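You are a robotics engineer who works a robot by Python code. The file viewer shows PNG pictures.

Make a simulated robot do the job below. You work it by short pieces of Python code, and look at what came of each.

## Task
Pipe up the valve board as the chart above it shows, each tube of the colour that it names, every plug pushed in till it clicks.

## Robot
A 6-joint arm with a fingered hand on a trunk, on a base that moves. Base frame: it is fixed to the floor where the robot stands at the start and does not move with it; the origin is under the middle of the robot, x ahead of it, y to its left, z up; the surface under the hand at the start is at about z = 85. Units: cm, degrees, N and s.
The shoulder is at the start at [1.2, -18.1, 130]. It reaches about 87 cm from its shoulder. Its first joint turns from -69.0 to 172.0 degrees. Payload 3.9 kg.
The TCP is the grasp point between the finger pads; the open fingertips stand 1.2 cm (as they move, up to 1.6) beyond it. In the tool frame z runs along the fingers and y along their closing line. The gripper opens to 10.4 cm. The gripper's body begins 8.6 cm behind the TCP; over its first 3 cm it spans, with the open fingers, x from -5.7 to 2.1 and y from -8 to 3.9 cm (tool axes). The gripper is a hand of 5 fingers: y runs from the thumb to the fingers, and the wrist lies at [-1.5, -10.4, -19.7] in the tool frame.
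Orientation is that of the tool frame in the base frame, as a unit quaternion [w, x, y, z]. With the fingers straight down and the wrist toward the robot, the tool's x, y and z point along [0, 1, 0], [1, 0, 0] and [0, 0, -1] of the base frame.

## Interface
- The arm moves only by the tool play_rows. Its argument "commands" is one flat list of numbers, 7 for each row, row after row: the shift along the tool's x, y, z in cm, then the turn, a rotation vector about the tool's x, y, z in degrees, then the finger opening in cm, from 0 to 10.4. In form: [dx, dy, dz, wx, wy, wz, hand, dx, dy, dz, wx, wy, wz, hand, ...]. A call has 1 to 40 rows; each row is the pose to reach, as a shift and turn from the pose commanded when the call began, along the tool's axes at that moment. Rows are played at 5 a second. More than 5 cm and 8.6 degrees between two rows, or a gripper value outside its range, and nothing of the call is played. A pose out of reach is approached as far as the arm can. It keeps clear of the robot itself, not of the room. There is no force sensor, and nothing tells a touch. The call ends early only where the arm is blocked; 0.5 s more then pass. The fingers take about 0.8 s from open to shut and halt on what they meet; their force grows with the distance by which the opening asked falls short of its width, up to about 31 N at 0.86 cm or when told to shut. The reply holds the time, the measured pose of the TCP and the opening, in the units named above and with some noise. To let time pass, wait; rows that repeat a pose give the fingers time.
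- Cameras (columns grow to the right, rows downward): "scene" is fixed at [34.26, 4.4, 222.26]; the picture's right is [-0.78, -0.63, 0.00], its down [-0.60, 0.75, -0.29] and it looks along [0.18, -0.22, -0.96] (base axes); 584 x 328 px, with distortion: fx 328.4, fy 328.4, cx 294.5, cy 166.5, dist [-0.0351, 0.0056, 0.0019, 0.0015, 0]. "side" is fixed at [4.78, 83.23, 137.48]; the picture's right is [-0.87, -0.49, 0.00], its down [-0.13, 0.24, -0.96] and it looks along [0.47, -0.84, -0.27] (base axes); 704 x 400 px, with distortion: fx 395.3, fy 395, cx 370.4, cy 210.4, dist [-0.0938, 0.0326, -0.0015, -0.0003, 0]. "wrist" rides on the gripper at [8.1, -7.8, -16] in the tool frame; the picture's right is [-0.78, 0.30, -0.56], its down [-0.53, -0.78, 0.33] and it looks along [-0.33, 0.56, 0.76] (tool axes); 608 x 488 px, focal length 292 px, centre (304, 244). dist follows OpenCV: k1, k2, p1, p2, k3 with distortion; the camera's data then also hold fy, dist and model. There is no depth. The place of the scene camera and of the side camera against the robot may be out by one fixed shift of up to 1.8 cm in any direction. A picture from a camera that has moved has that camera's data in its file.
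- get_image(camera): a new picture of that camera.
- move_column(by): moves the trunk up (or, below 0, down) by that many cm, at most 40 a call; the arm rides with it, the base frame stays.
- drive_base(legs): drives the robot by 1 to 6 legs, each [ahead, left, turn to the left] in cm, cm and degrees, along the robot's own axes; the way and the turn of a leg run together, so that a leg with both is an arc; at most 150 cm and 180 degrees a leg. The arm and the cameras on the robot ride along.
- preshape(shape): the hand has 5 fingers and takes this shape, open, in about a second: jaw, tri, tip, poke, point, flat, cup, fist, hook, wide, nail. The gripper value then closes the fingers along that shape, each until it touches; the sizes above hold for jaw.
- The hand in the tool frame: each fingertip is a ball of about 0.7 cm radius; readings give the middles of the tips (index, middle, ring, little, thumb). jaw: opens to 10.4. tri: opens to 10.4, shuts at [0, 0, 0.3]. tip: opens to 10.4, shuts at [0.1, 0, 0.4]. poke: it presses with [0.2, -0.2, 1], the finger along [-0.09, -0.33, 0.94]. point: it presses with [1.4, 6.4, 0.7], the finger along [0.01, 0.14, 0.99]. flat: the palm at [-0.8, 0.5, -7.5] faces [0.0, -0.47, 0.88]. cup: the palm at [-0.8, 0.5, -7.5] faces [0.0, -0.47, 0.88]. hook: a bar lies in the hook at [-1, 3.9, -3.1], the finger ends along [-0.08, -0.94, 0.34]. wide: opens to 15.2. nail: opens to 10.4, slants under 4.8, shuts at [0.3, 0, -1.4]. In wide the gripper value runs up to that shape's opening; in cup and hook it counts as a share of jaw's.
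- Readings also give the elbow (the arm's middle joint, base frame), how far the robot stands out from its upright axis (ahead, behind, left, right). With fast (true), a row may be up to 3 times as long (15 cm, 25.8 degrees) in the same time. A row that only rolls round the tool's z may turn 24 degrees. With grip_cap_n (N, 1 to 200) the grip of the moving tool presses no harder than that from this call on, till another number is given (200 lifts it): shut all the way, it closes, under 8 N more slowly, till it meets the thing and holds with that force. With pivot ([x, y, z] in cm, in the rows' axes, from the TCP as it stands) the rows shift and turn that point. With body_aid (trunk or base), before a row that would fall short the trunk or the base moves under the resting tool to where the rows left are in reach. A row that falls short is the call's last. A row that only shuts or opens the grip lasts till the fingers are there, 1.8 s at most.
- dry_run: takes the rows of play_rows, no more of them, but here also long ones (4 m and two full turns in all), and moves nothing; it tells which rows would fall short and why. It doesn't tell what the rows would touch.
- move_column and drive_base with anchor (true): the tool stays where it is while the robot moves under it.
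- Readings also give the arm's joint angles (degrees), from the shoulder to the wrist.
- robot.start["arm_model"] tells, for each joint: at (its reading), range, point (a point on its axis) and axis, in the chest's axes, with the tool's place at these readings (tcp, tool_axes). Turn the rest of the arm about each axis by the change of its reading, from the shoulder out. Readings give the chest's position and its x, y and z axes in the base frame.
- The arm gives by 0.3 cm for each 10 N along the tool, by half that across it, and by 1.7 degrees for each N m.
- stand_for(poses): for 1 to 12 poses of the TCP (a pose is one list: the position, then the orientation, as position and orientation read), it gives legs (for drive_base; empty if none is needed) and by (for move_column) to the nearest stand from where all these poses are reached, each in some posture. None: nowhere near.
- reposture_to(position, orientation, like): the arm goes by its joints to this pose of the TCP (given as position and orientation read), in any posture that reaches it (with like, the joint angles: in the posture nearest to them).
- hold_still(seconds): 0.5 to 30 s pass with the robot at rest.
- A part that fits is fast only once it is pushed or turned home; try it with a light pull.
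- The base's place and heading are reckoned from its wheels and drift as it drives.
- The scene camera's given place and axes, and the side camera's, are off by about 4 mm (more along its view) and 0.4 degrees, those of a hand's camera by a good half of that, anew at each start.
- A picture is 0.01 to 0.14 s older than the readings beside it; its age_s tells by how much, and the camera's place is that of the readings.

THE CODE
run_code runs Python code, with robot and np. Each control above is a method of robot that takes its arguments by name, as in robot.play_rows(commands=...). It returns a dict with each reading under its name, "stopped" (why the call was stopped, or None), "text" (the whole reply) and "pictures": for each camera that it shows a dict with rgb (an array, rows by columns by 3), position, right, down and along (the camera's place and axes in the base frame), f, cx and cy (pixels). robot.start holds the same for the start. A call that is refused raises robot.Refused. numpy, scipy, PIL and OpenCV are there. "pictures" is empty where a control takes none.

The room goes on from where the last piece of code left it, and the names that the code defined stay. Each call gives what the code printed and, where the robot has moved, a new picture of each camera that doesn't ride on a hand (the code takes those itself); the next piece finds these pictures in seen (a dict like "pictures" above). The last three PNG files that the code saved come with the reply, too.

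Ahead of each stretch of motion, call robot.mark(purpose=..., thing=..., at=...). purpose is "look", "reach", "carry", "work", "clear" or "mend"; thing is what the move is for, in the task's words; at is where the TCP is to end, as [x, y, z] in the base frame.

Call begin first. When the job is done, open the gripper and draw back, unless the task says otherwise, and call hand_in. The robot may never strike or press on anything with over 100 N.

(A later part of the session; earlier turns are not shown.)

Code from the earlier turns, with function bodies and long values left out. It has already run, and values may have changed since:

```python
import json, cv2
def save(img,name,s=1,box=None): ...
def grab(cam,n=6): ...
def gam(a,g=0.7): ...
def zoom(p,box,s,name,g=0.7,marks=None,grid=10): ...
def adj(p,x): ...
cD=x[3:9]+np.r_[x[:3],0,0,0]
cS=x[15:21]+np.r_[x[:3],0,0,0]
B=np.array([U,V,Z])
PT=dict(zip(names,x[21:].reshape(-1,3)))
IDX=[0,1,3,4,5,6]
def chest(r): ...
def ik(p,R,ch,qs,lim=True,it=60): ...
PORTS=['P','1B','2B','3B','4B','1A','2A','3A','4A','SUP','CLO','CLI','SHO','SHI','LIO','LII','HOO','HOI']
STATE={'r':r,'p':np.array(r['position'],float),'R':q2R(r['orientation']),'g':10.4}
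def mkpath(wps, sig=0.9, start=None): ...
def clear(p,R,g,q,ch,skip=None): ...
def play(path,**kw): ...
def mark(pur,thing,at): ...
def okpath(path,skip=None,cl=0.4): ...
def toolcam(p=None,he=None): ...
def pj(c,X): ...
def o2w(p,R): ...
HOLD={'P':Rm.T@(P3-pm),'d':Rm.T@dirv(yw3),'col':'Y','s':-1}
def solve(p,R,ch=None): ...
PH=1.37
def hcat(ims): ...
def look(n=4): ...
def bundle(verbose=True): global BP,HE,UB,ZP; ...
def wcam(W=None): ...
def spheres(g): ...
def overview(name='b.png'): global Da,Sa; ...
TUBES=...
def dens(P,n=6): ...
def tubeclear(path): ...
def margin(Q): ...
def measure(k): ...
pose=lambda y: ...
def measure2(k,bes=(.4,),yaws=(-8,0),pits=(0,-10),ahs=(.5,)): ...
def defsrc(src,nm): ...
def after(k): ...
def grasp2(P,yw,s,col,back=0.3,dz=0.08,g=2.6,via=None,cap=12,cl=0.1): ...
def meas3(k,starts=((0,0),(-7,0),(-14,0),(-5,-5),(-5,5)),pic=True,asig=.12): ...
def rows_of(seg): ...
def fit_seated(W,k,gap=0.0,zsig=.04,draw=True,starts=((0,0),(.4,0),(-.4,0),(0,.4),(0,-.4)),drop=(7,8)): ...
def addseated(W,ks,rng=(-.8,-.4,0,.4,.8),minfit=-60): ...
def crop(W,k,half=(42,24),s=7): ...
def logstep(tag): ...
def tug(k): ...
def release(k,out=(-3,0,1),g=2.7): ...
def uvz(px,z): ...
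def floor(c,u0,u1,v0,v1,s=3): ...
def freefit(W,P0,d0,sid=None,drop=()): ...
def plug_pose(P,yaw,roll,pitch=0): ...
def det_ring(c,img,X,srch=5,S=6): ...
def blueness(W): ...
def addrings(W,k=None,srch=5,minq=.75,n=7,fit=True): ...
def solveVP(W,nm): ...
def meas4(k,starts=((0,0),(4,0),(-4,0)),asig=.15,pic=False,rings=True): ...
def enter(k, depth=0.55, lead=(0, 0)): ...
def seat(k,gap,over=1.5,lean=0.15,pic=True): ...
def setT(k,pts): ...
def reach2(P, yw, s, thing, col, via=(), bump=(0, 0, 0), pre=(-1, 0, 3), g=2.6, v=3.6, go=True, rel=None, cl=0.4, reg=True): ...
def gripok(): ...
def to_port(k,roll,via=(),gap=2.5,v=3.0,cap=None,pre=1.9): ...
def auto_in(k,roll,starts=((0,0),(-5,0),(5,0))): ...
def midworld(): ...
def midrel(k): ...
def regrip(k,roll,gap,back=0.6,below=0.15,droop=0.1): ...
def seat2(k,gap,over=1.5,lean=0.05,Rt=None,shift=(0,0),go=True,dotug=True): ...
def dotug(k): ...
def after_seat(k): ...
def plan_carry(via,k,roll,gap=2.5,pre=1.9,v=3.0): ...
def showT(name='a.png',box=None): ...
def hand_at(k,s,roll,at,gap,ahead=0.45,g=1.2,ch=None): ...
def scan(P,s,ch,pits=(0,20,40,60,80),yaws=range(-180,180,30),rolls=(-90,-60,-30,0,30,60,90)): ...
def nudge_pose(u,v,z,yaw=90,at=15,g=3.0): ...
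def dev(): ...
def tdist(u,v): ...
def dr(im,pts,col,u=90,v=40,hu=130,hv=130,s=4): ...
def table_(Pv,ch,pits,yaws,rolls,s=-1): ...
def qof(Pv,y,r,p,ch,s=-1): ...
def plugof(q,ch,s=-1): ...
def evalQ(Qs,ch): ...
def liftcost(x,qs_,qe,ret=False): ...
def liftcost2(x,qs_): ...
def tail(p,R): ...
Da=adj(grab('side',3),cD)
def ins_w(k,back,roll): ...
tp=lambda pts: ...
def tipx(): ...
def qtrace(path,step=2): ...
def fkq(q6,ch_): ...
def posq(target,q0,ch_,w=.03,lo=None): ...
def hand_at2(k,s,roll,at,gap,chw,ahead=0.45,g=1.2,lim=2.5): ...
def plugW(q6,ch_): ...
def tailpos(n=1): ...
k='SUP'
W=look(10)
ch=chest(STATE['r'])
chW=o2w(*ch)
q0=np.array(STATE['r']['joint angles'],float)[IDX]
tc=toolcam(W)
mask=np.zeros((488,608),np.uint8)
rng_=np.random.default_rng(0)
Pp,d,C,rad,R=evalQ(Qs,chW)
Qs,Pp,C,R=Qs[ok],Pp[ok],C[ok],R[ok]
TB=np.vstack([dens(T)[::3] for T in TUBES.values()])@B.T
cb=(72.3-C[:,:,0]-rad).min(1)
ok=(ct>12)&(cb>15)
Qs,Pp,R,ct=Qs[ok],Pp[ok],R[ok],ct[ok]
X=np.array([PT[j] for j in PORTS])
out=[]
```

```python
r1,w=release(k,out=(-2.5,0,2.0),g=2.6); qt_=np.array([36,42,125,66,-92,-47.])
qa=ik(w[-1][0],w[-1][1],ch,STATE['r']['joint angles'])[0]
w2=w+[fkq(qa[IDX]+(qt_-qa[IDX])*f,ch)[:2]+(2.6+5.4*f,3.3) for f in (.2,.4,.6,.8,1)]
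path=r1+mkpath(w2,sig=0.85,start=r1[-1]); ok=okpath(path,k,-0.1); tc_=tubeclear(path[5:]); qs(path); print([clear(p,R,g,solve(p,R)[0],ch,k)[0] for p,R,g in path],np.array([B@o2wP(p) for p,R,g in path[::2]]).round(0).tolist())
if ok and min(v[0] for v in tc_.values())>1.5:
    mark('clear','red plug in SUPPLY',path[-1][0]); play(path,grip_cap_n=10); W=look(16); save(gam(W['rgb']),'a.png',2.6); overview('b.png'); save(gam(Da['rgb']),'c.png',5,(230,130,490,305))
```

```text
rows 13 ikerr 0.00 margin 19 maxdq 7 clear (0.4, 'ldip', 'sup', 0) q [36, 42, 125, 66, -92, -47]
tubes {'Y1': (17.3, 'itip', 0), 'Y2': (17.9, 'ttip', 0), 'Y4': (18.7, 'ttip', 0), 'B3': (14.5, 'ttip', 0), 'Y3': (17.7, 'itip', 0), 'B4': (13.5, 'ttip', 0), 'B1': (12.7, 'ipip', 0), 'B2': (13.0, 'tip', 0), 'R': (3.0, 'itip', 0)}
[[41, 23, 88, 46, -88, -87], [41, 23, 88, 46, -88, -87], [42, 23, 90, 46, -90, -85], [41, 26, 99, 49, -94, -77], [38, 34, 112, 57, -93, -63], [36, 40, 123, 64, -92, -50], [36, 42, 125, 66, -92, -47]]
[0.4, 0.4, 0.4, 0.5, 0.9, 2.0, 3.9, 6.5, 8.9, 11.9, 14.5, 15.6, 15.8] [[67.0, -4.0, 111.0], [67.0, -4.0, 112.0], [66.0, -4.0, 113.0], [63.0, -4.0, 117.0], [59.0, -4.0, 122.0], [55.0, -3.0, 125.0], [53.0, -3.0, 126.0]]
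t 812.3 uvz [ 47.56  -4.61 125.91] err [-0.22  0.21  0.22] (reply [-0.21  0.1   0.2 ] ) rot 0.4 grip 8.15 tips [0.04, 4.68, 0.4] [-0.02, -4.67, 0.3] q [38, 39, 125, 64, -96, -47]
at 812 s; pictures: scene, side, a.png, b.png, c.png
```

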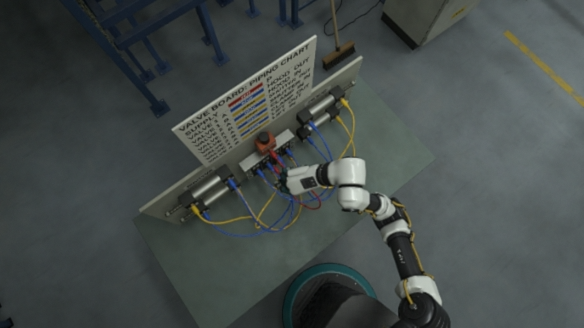

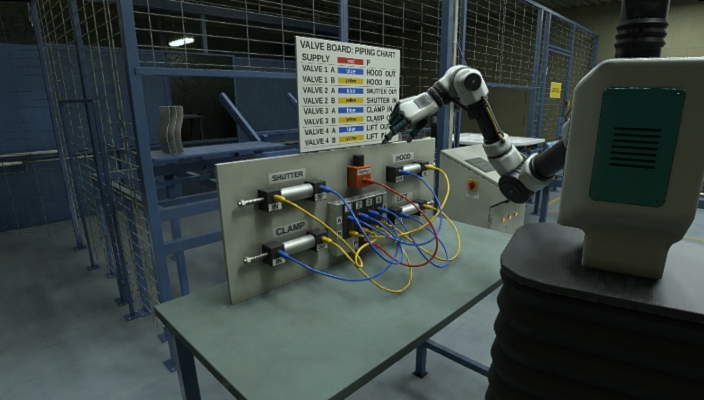

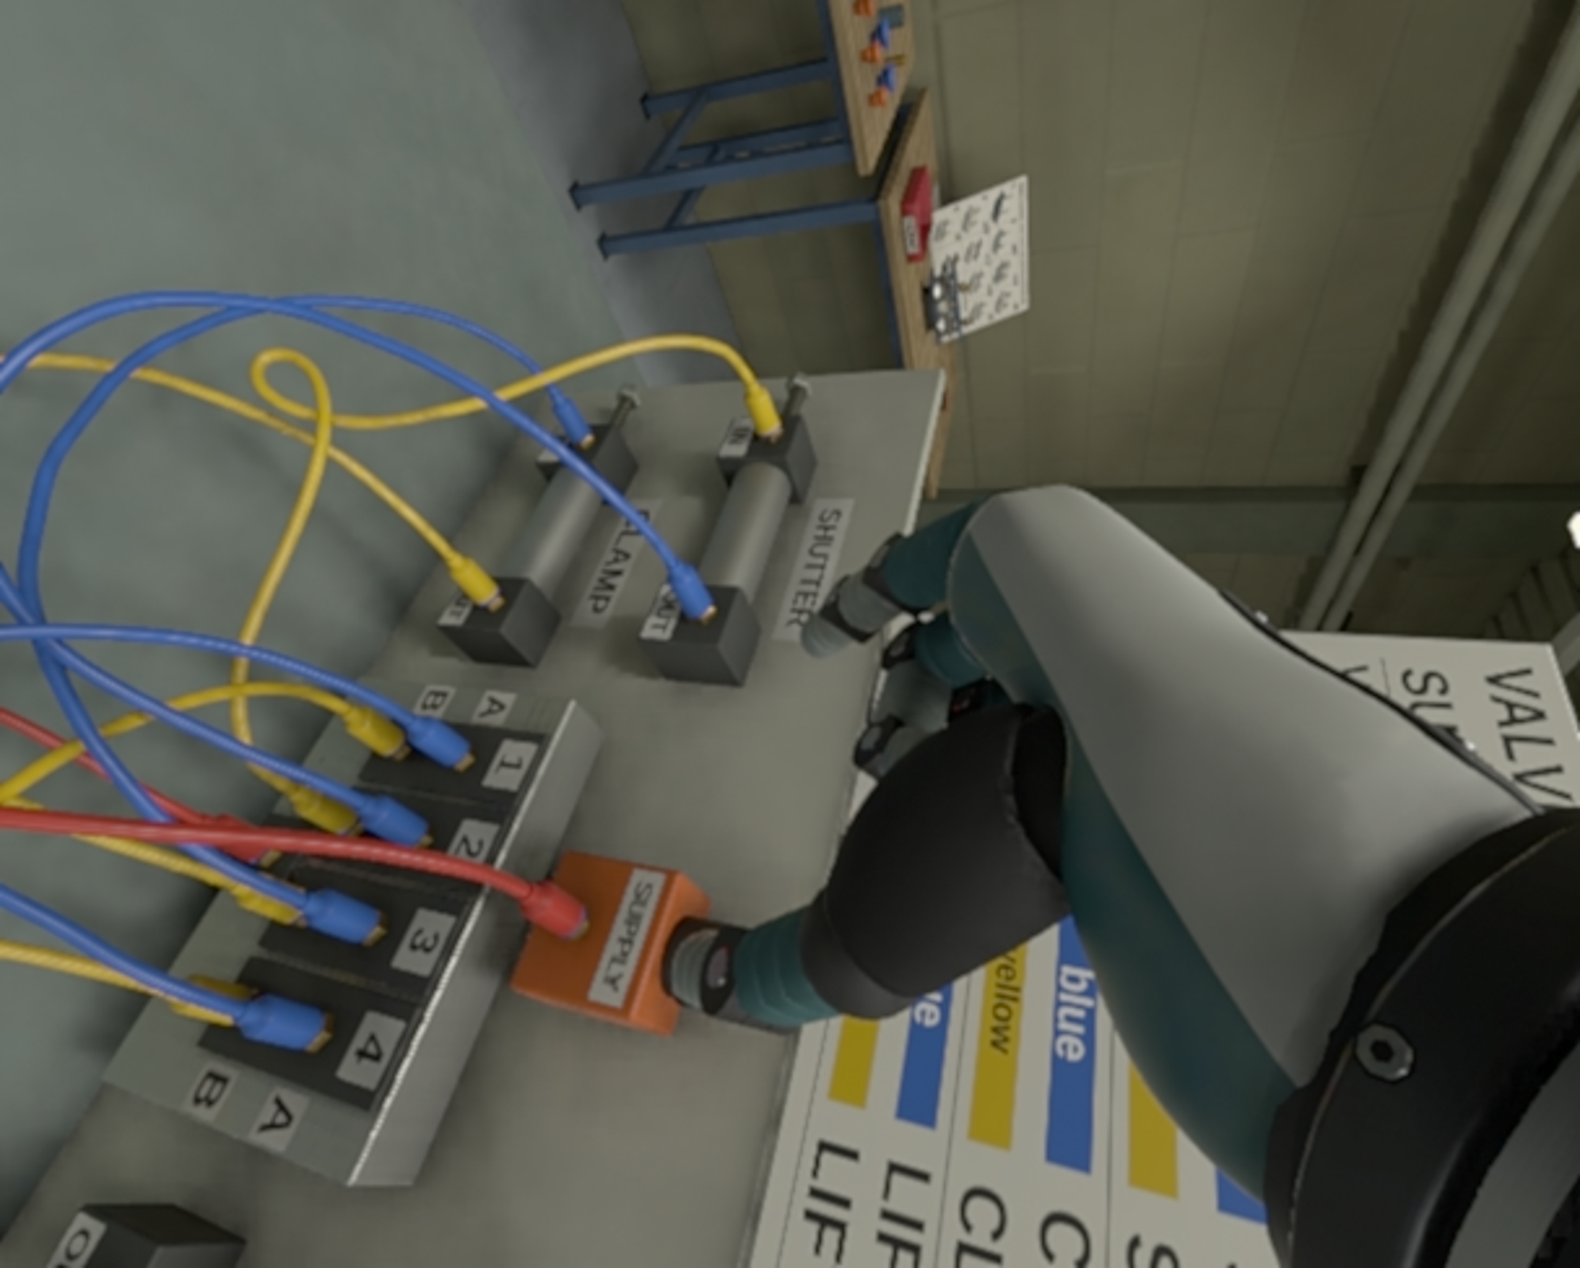

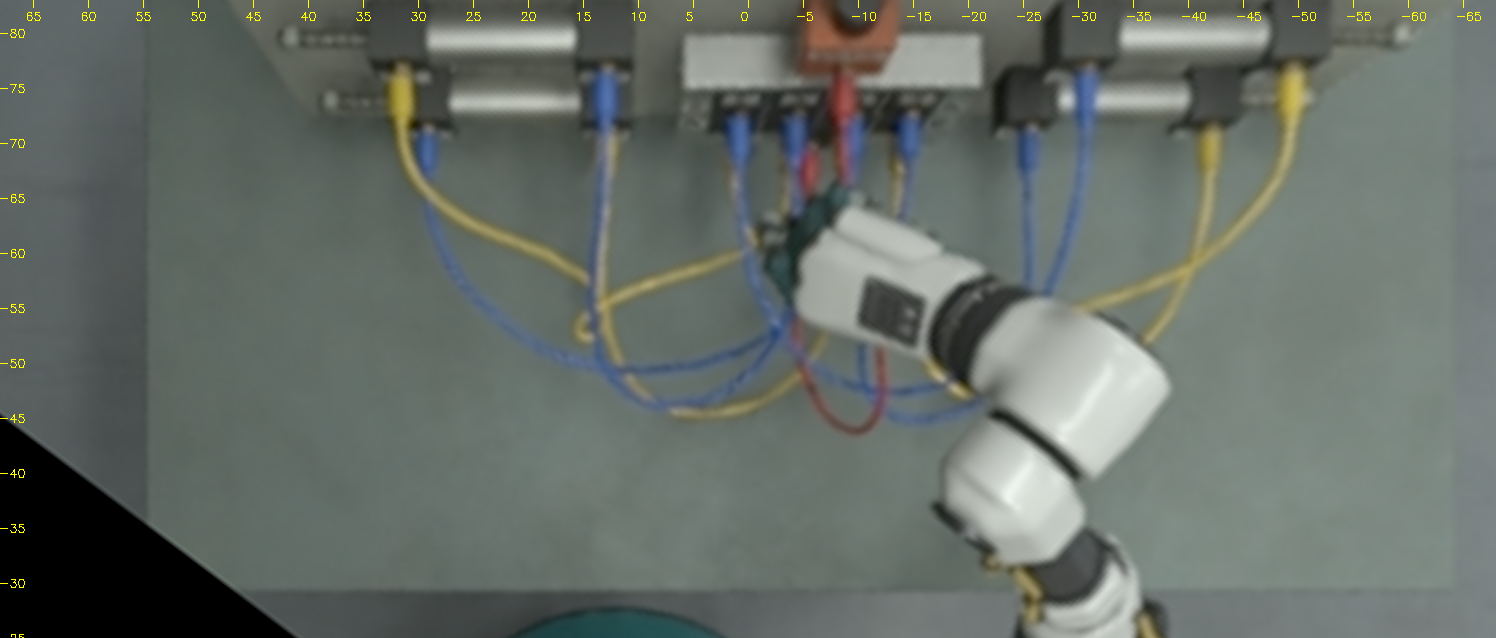

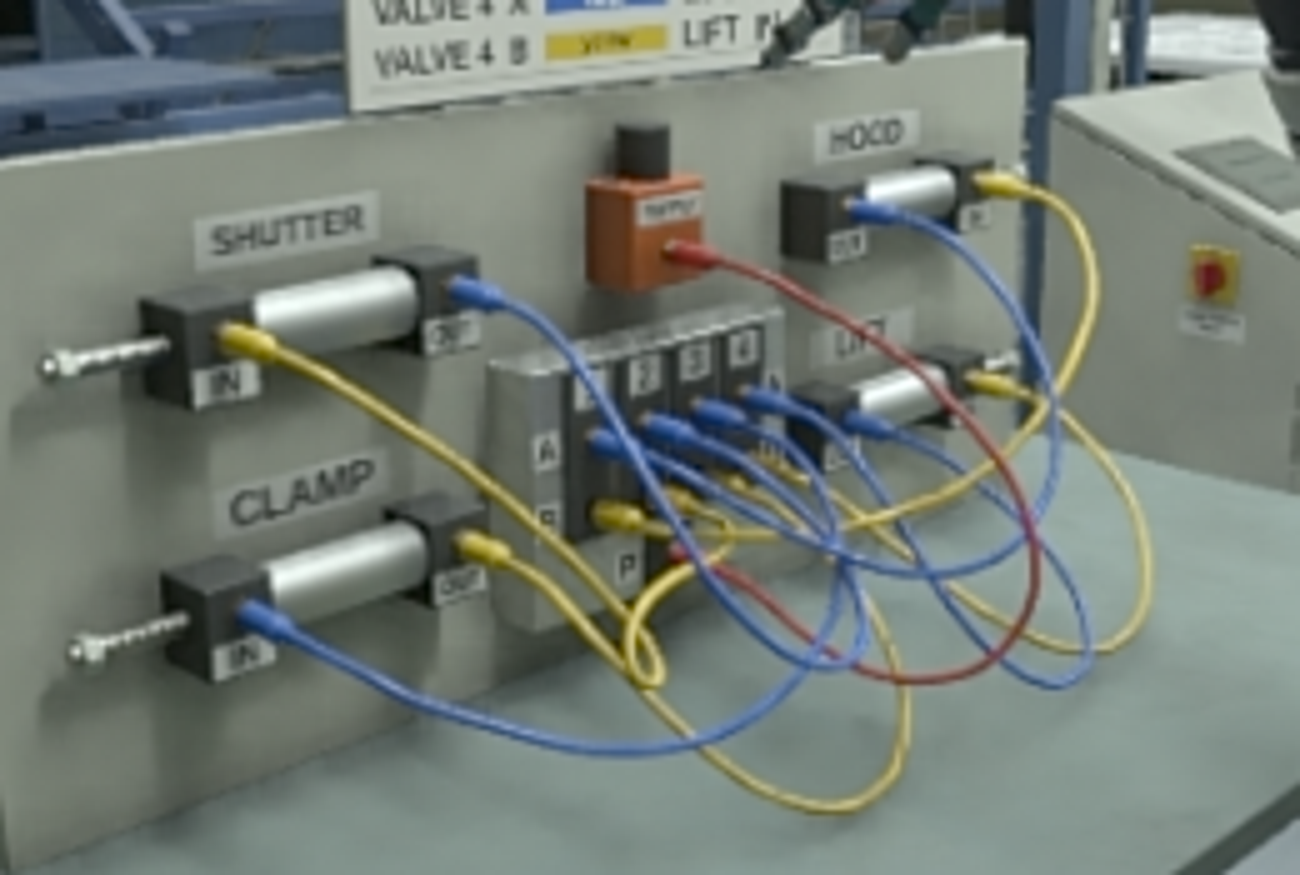

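```python
W=look(24); c=wcam(W); ims=[]
for j in PORTS:
    m=pj(c,PT[j]-0.8*UB)[0]
    if (PT[j]-c['position'])@c['along']>3 and 20<m[0]<588 and 20<m[1]<468:
        h=int(max(11,3.0*292/((PT[j]-c['position'])@c['along']))); bx=(int(m[0])-h,int(m[1])-h,int(m[0])+h,int(m[1])+h); im=cv2.resize(zoom(W,bx,12,None,grid=0),(340,340),interpolation=cv2.INTER_AREA).copy(); cv2.putText(im,j,(6,24),0,.8,(255,255,255),2); ims.append(im)
while len(ims)%5: ims.append(np.zeros((340,340,3),np.uint8))
save(np.vstack([hcat(ims[i:i+5]) for i in range(0,len(ims),5)]),'a.png')
Dd=adj(grab('side',40),cD); Ss_=adj(grab('scene',40),cS); rows=[]
for cc in (Dd,Ss_):
    r=[]
    for j in ('SHO','HOO','HOI','LIO','LII'):
        m=pjd(cc,PT[j]-1.2*UB)[0]; bx=(int(m[0])-11,int(m[1])-11,int(m[0])+11,int(m[1])+11); im=zoom(cc,bx,15,None,grid=0,marks=pjd(cc,np.array([PT[j],PT[j]-2*PH*UB]))).copy(); cv2.putText(im,j,(6,24),0,.8,(255,255,255),2); r.append(im)
    rows.append(hcat(r))
save(np.vstack(rows),'b.png'); save(gam(Dd['rgb']),'c.png',7,(285,25,415,160))
addseated(W,[j for j in PORTS if j not in('HOO','HOI','LIO','LII')],rng=(-.3,0,.3),minfit=-999)
```

```text
P fit -71 [ 0.41 -0.04  0.  ] [ 0.75 -1.18]
1B fit -83 [ 0.02 -0.04  0.  ] [-2.67  0.81]
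2B fit -85 [-0.16 -0.15 -0.01] [-2.83 -0.56]
3B fit -84 [-0.09 -0.02  0.01] [-0.44 -2.24]
4B fit -75 [ 0.1  -0.03  0.01] [ 0.49 -0.17]
1A fit -82 [ 0.01 -0.09  0.01] [-0.07  1.68]
2A fit -80 [ 0.13 -0.    0.01] [-1.43  1.18]
3A fit -79 [ 0.3  -0.04  0.01] [-0.3   0.75]
4A fit -78 [0.14 0.   0.01] [ 0.89 -0.79]
SUP fit -64 [ 0.29 -0.03  0.02] [ 1.76 -0.67]
CLO fit -90 [-0.19 -0.05  0.  ] [ 1.07 -0.01]
CLI fit -73 [ 0.32 -0.01  0.  ] [-0.36  0.64]
SHO fit -81 [ 0.15 -0.11  0.01] [0.49 0.33]
SHI fit -93 [ 0.23 -0.01 -0.  ] [0.35 1.89]
at 812 s; pictures: a.png, b.png, c.png
```

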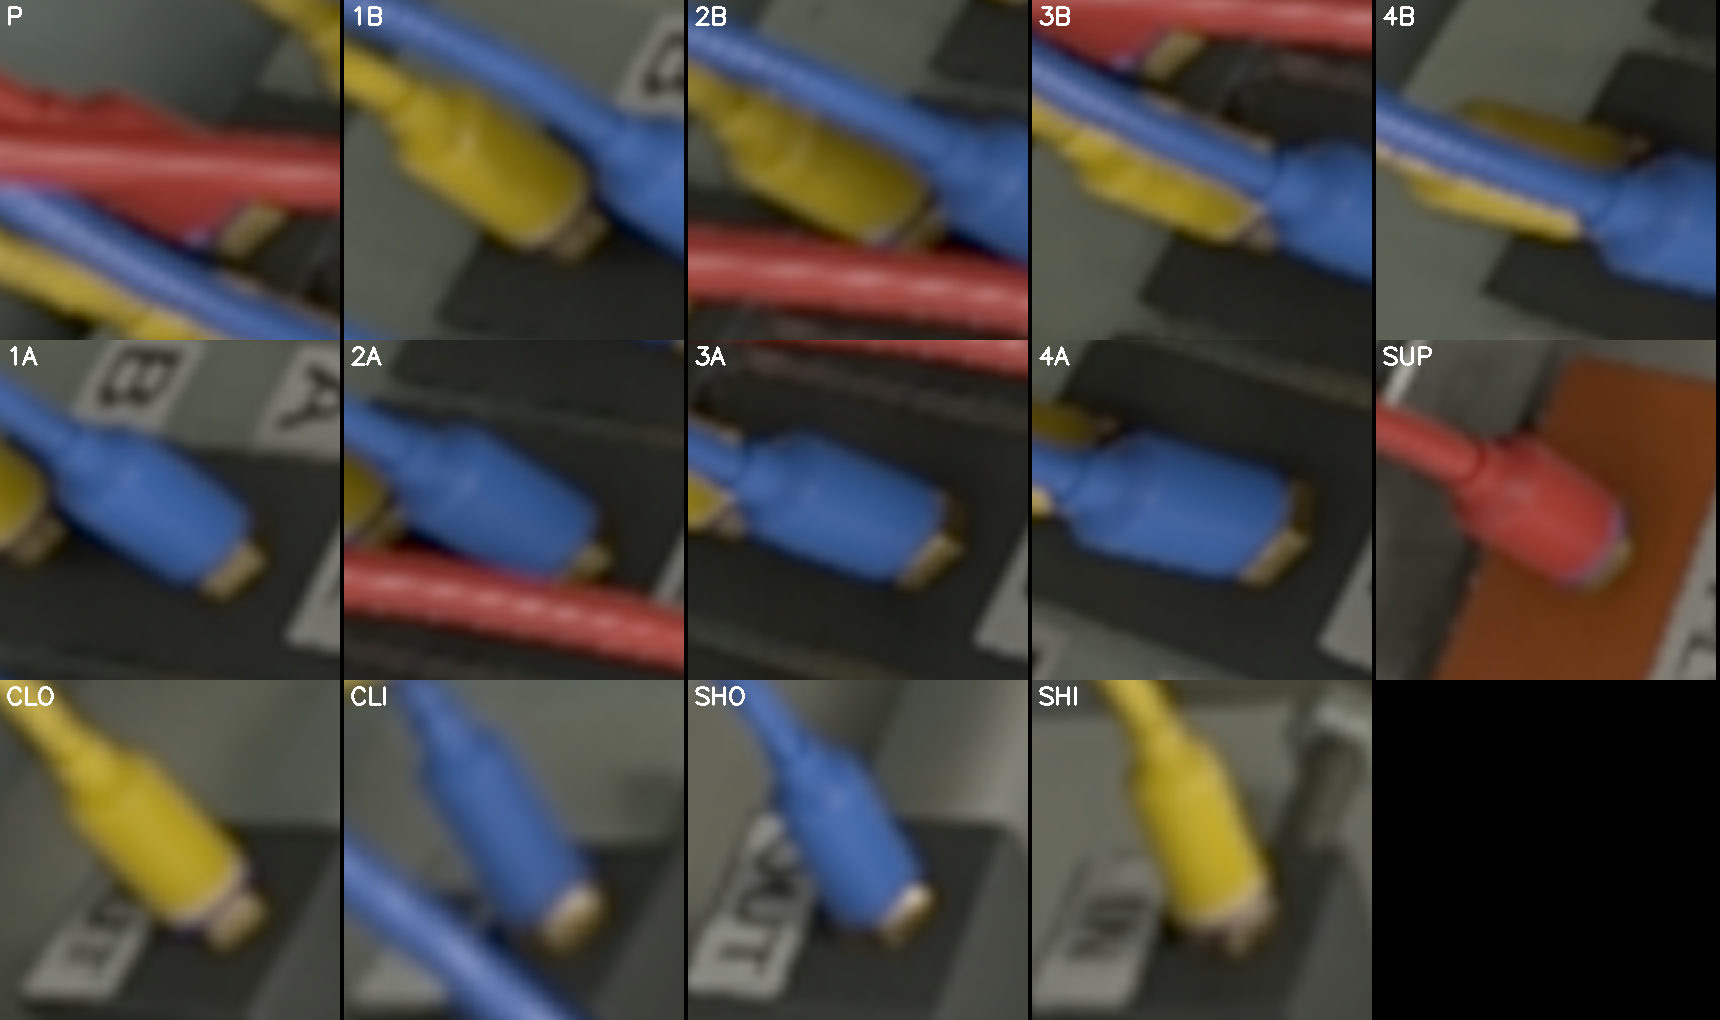

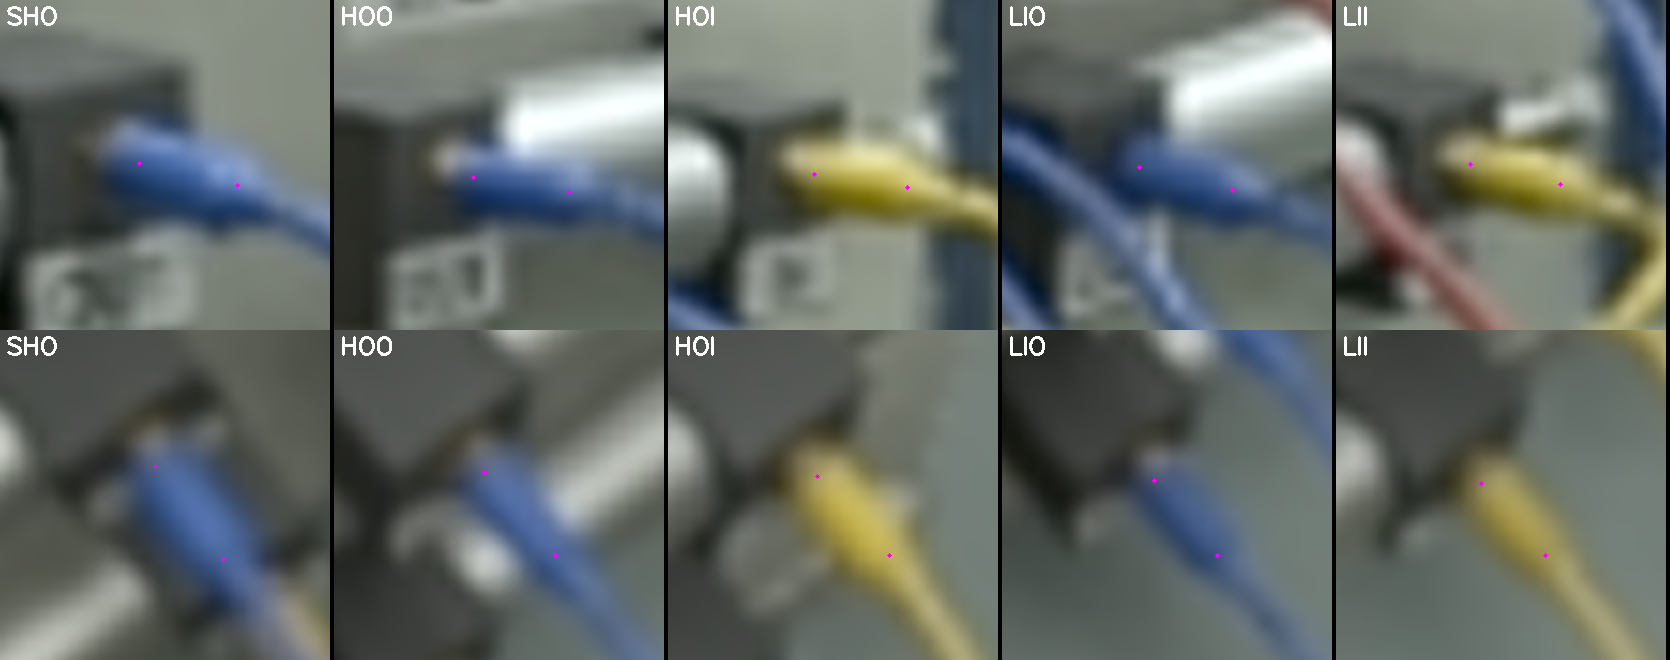

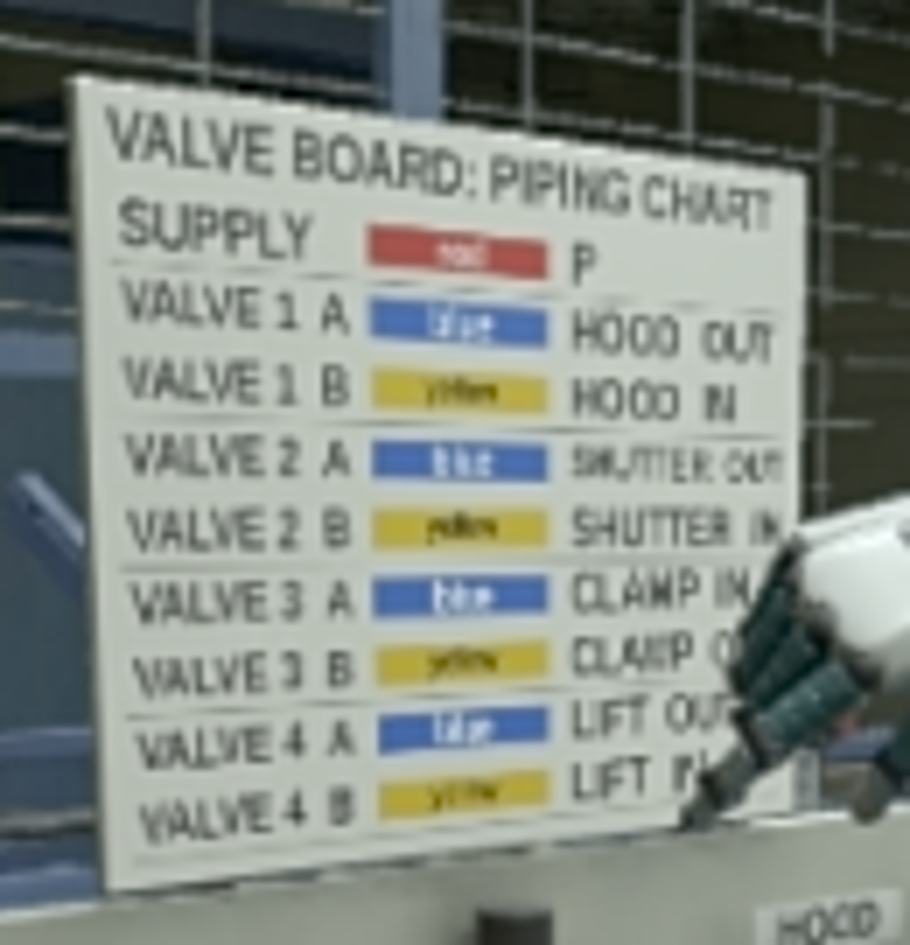

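Request:
hand_in()

```text
Handed in.
```

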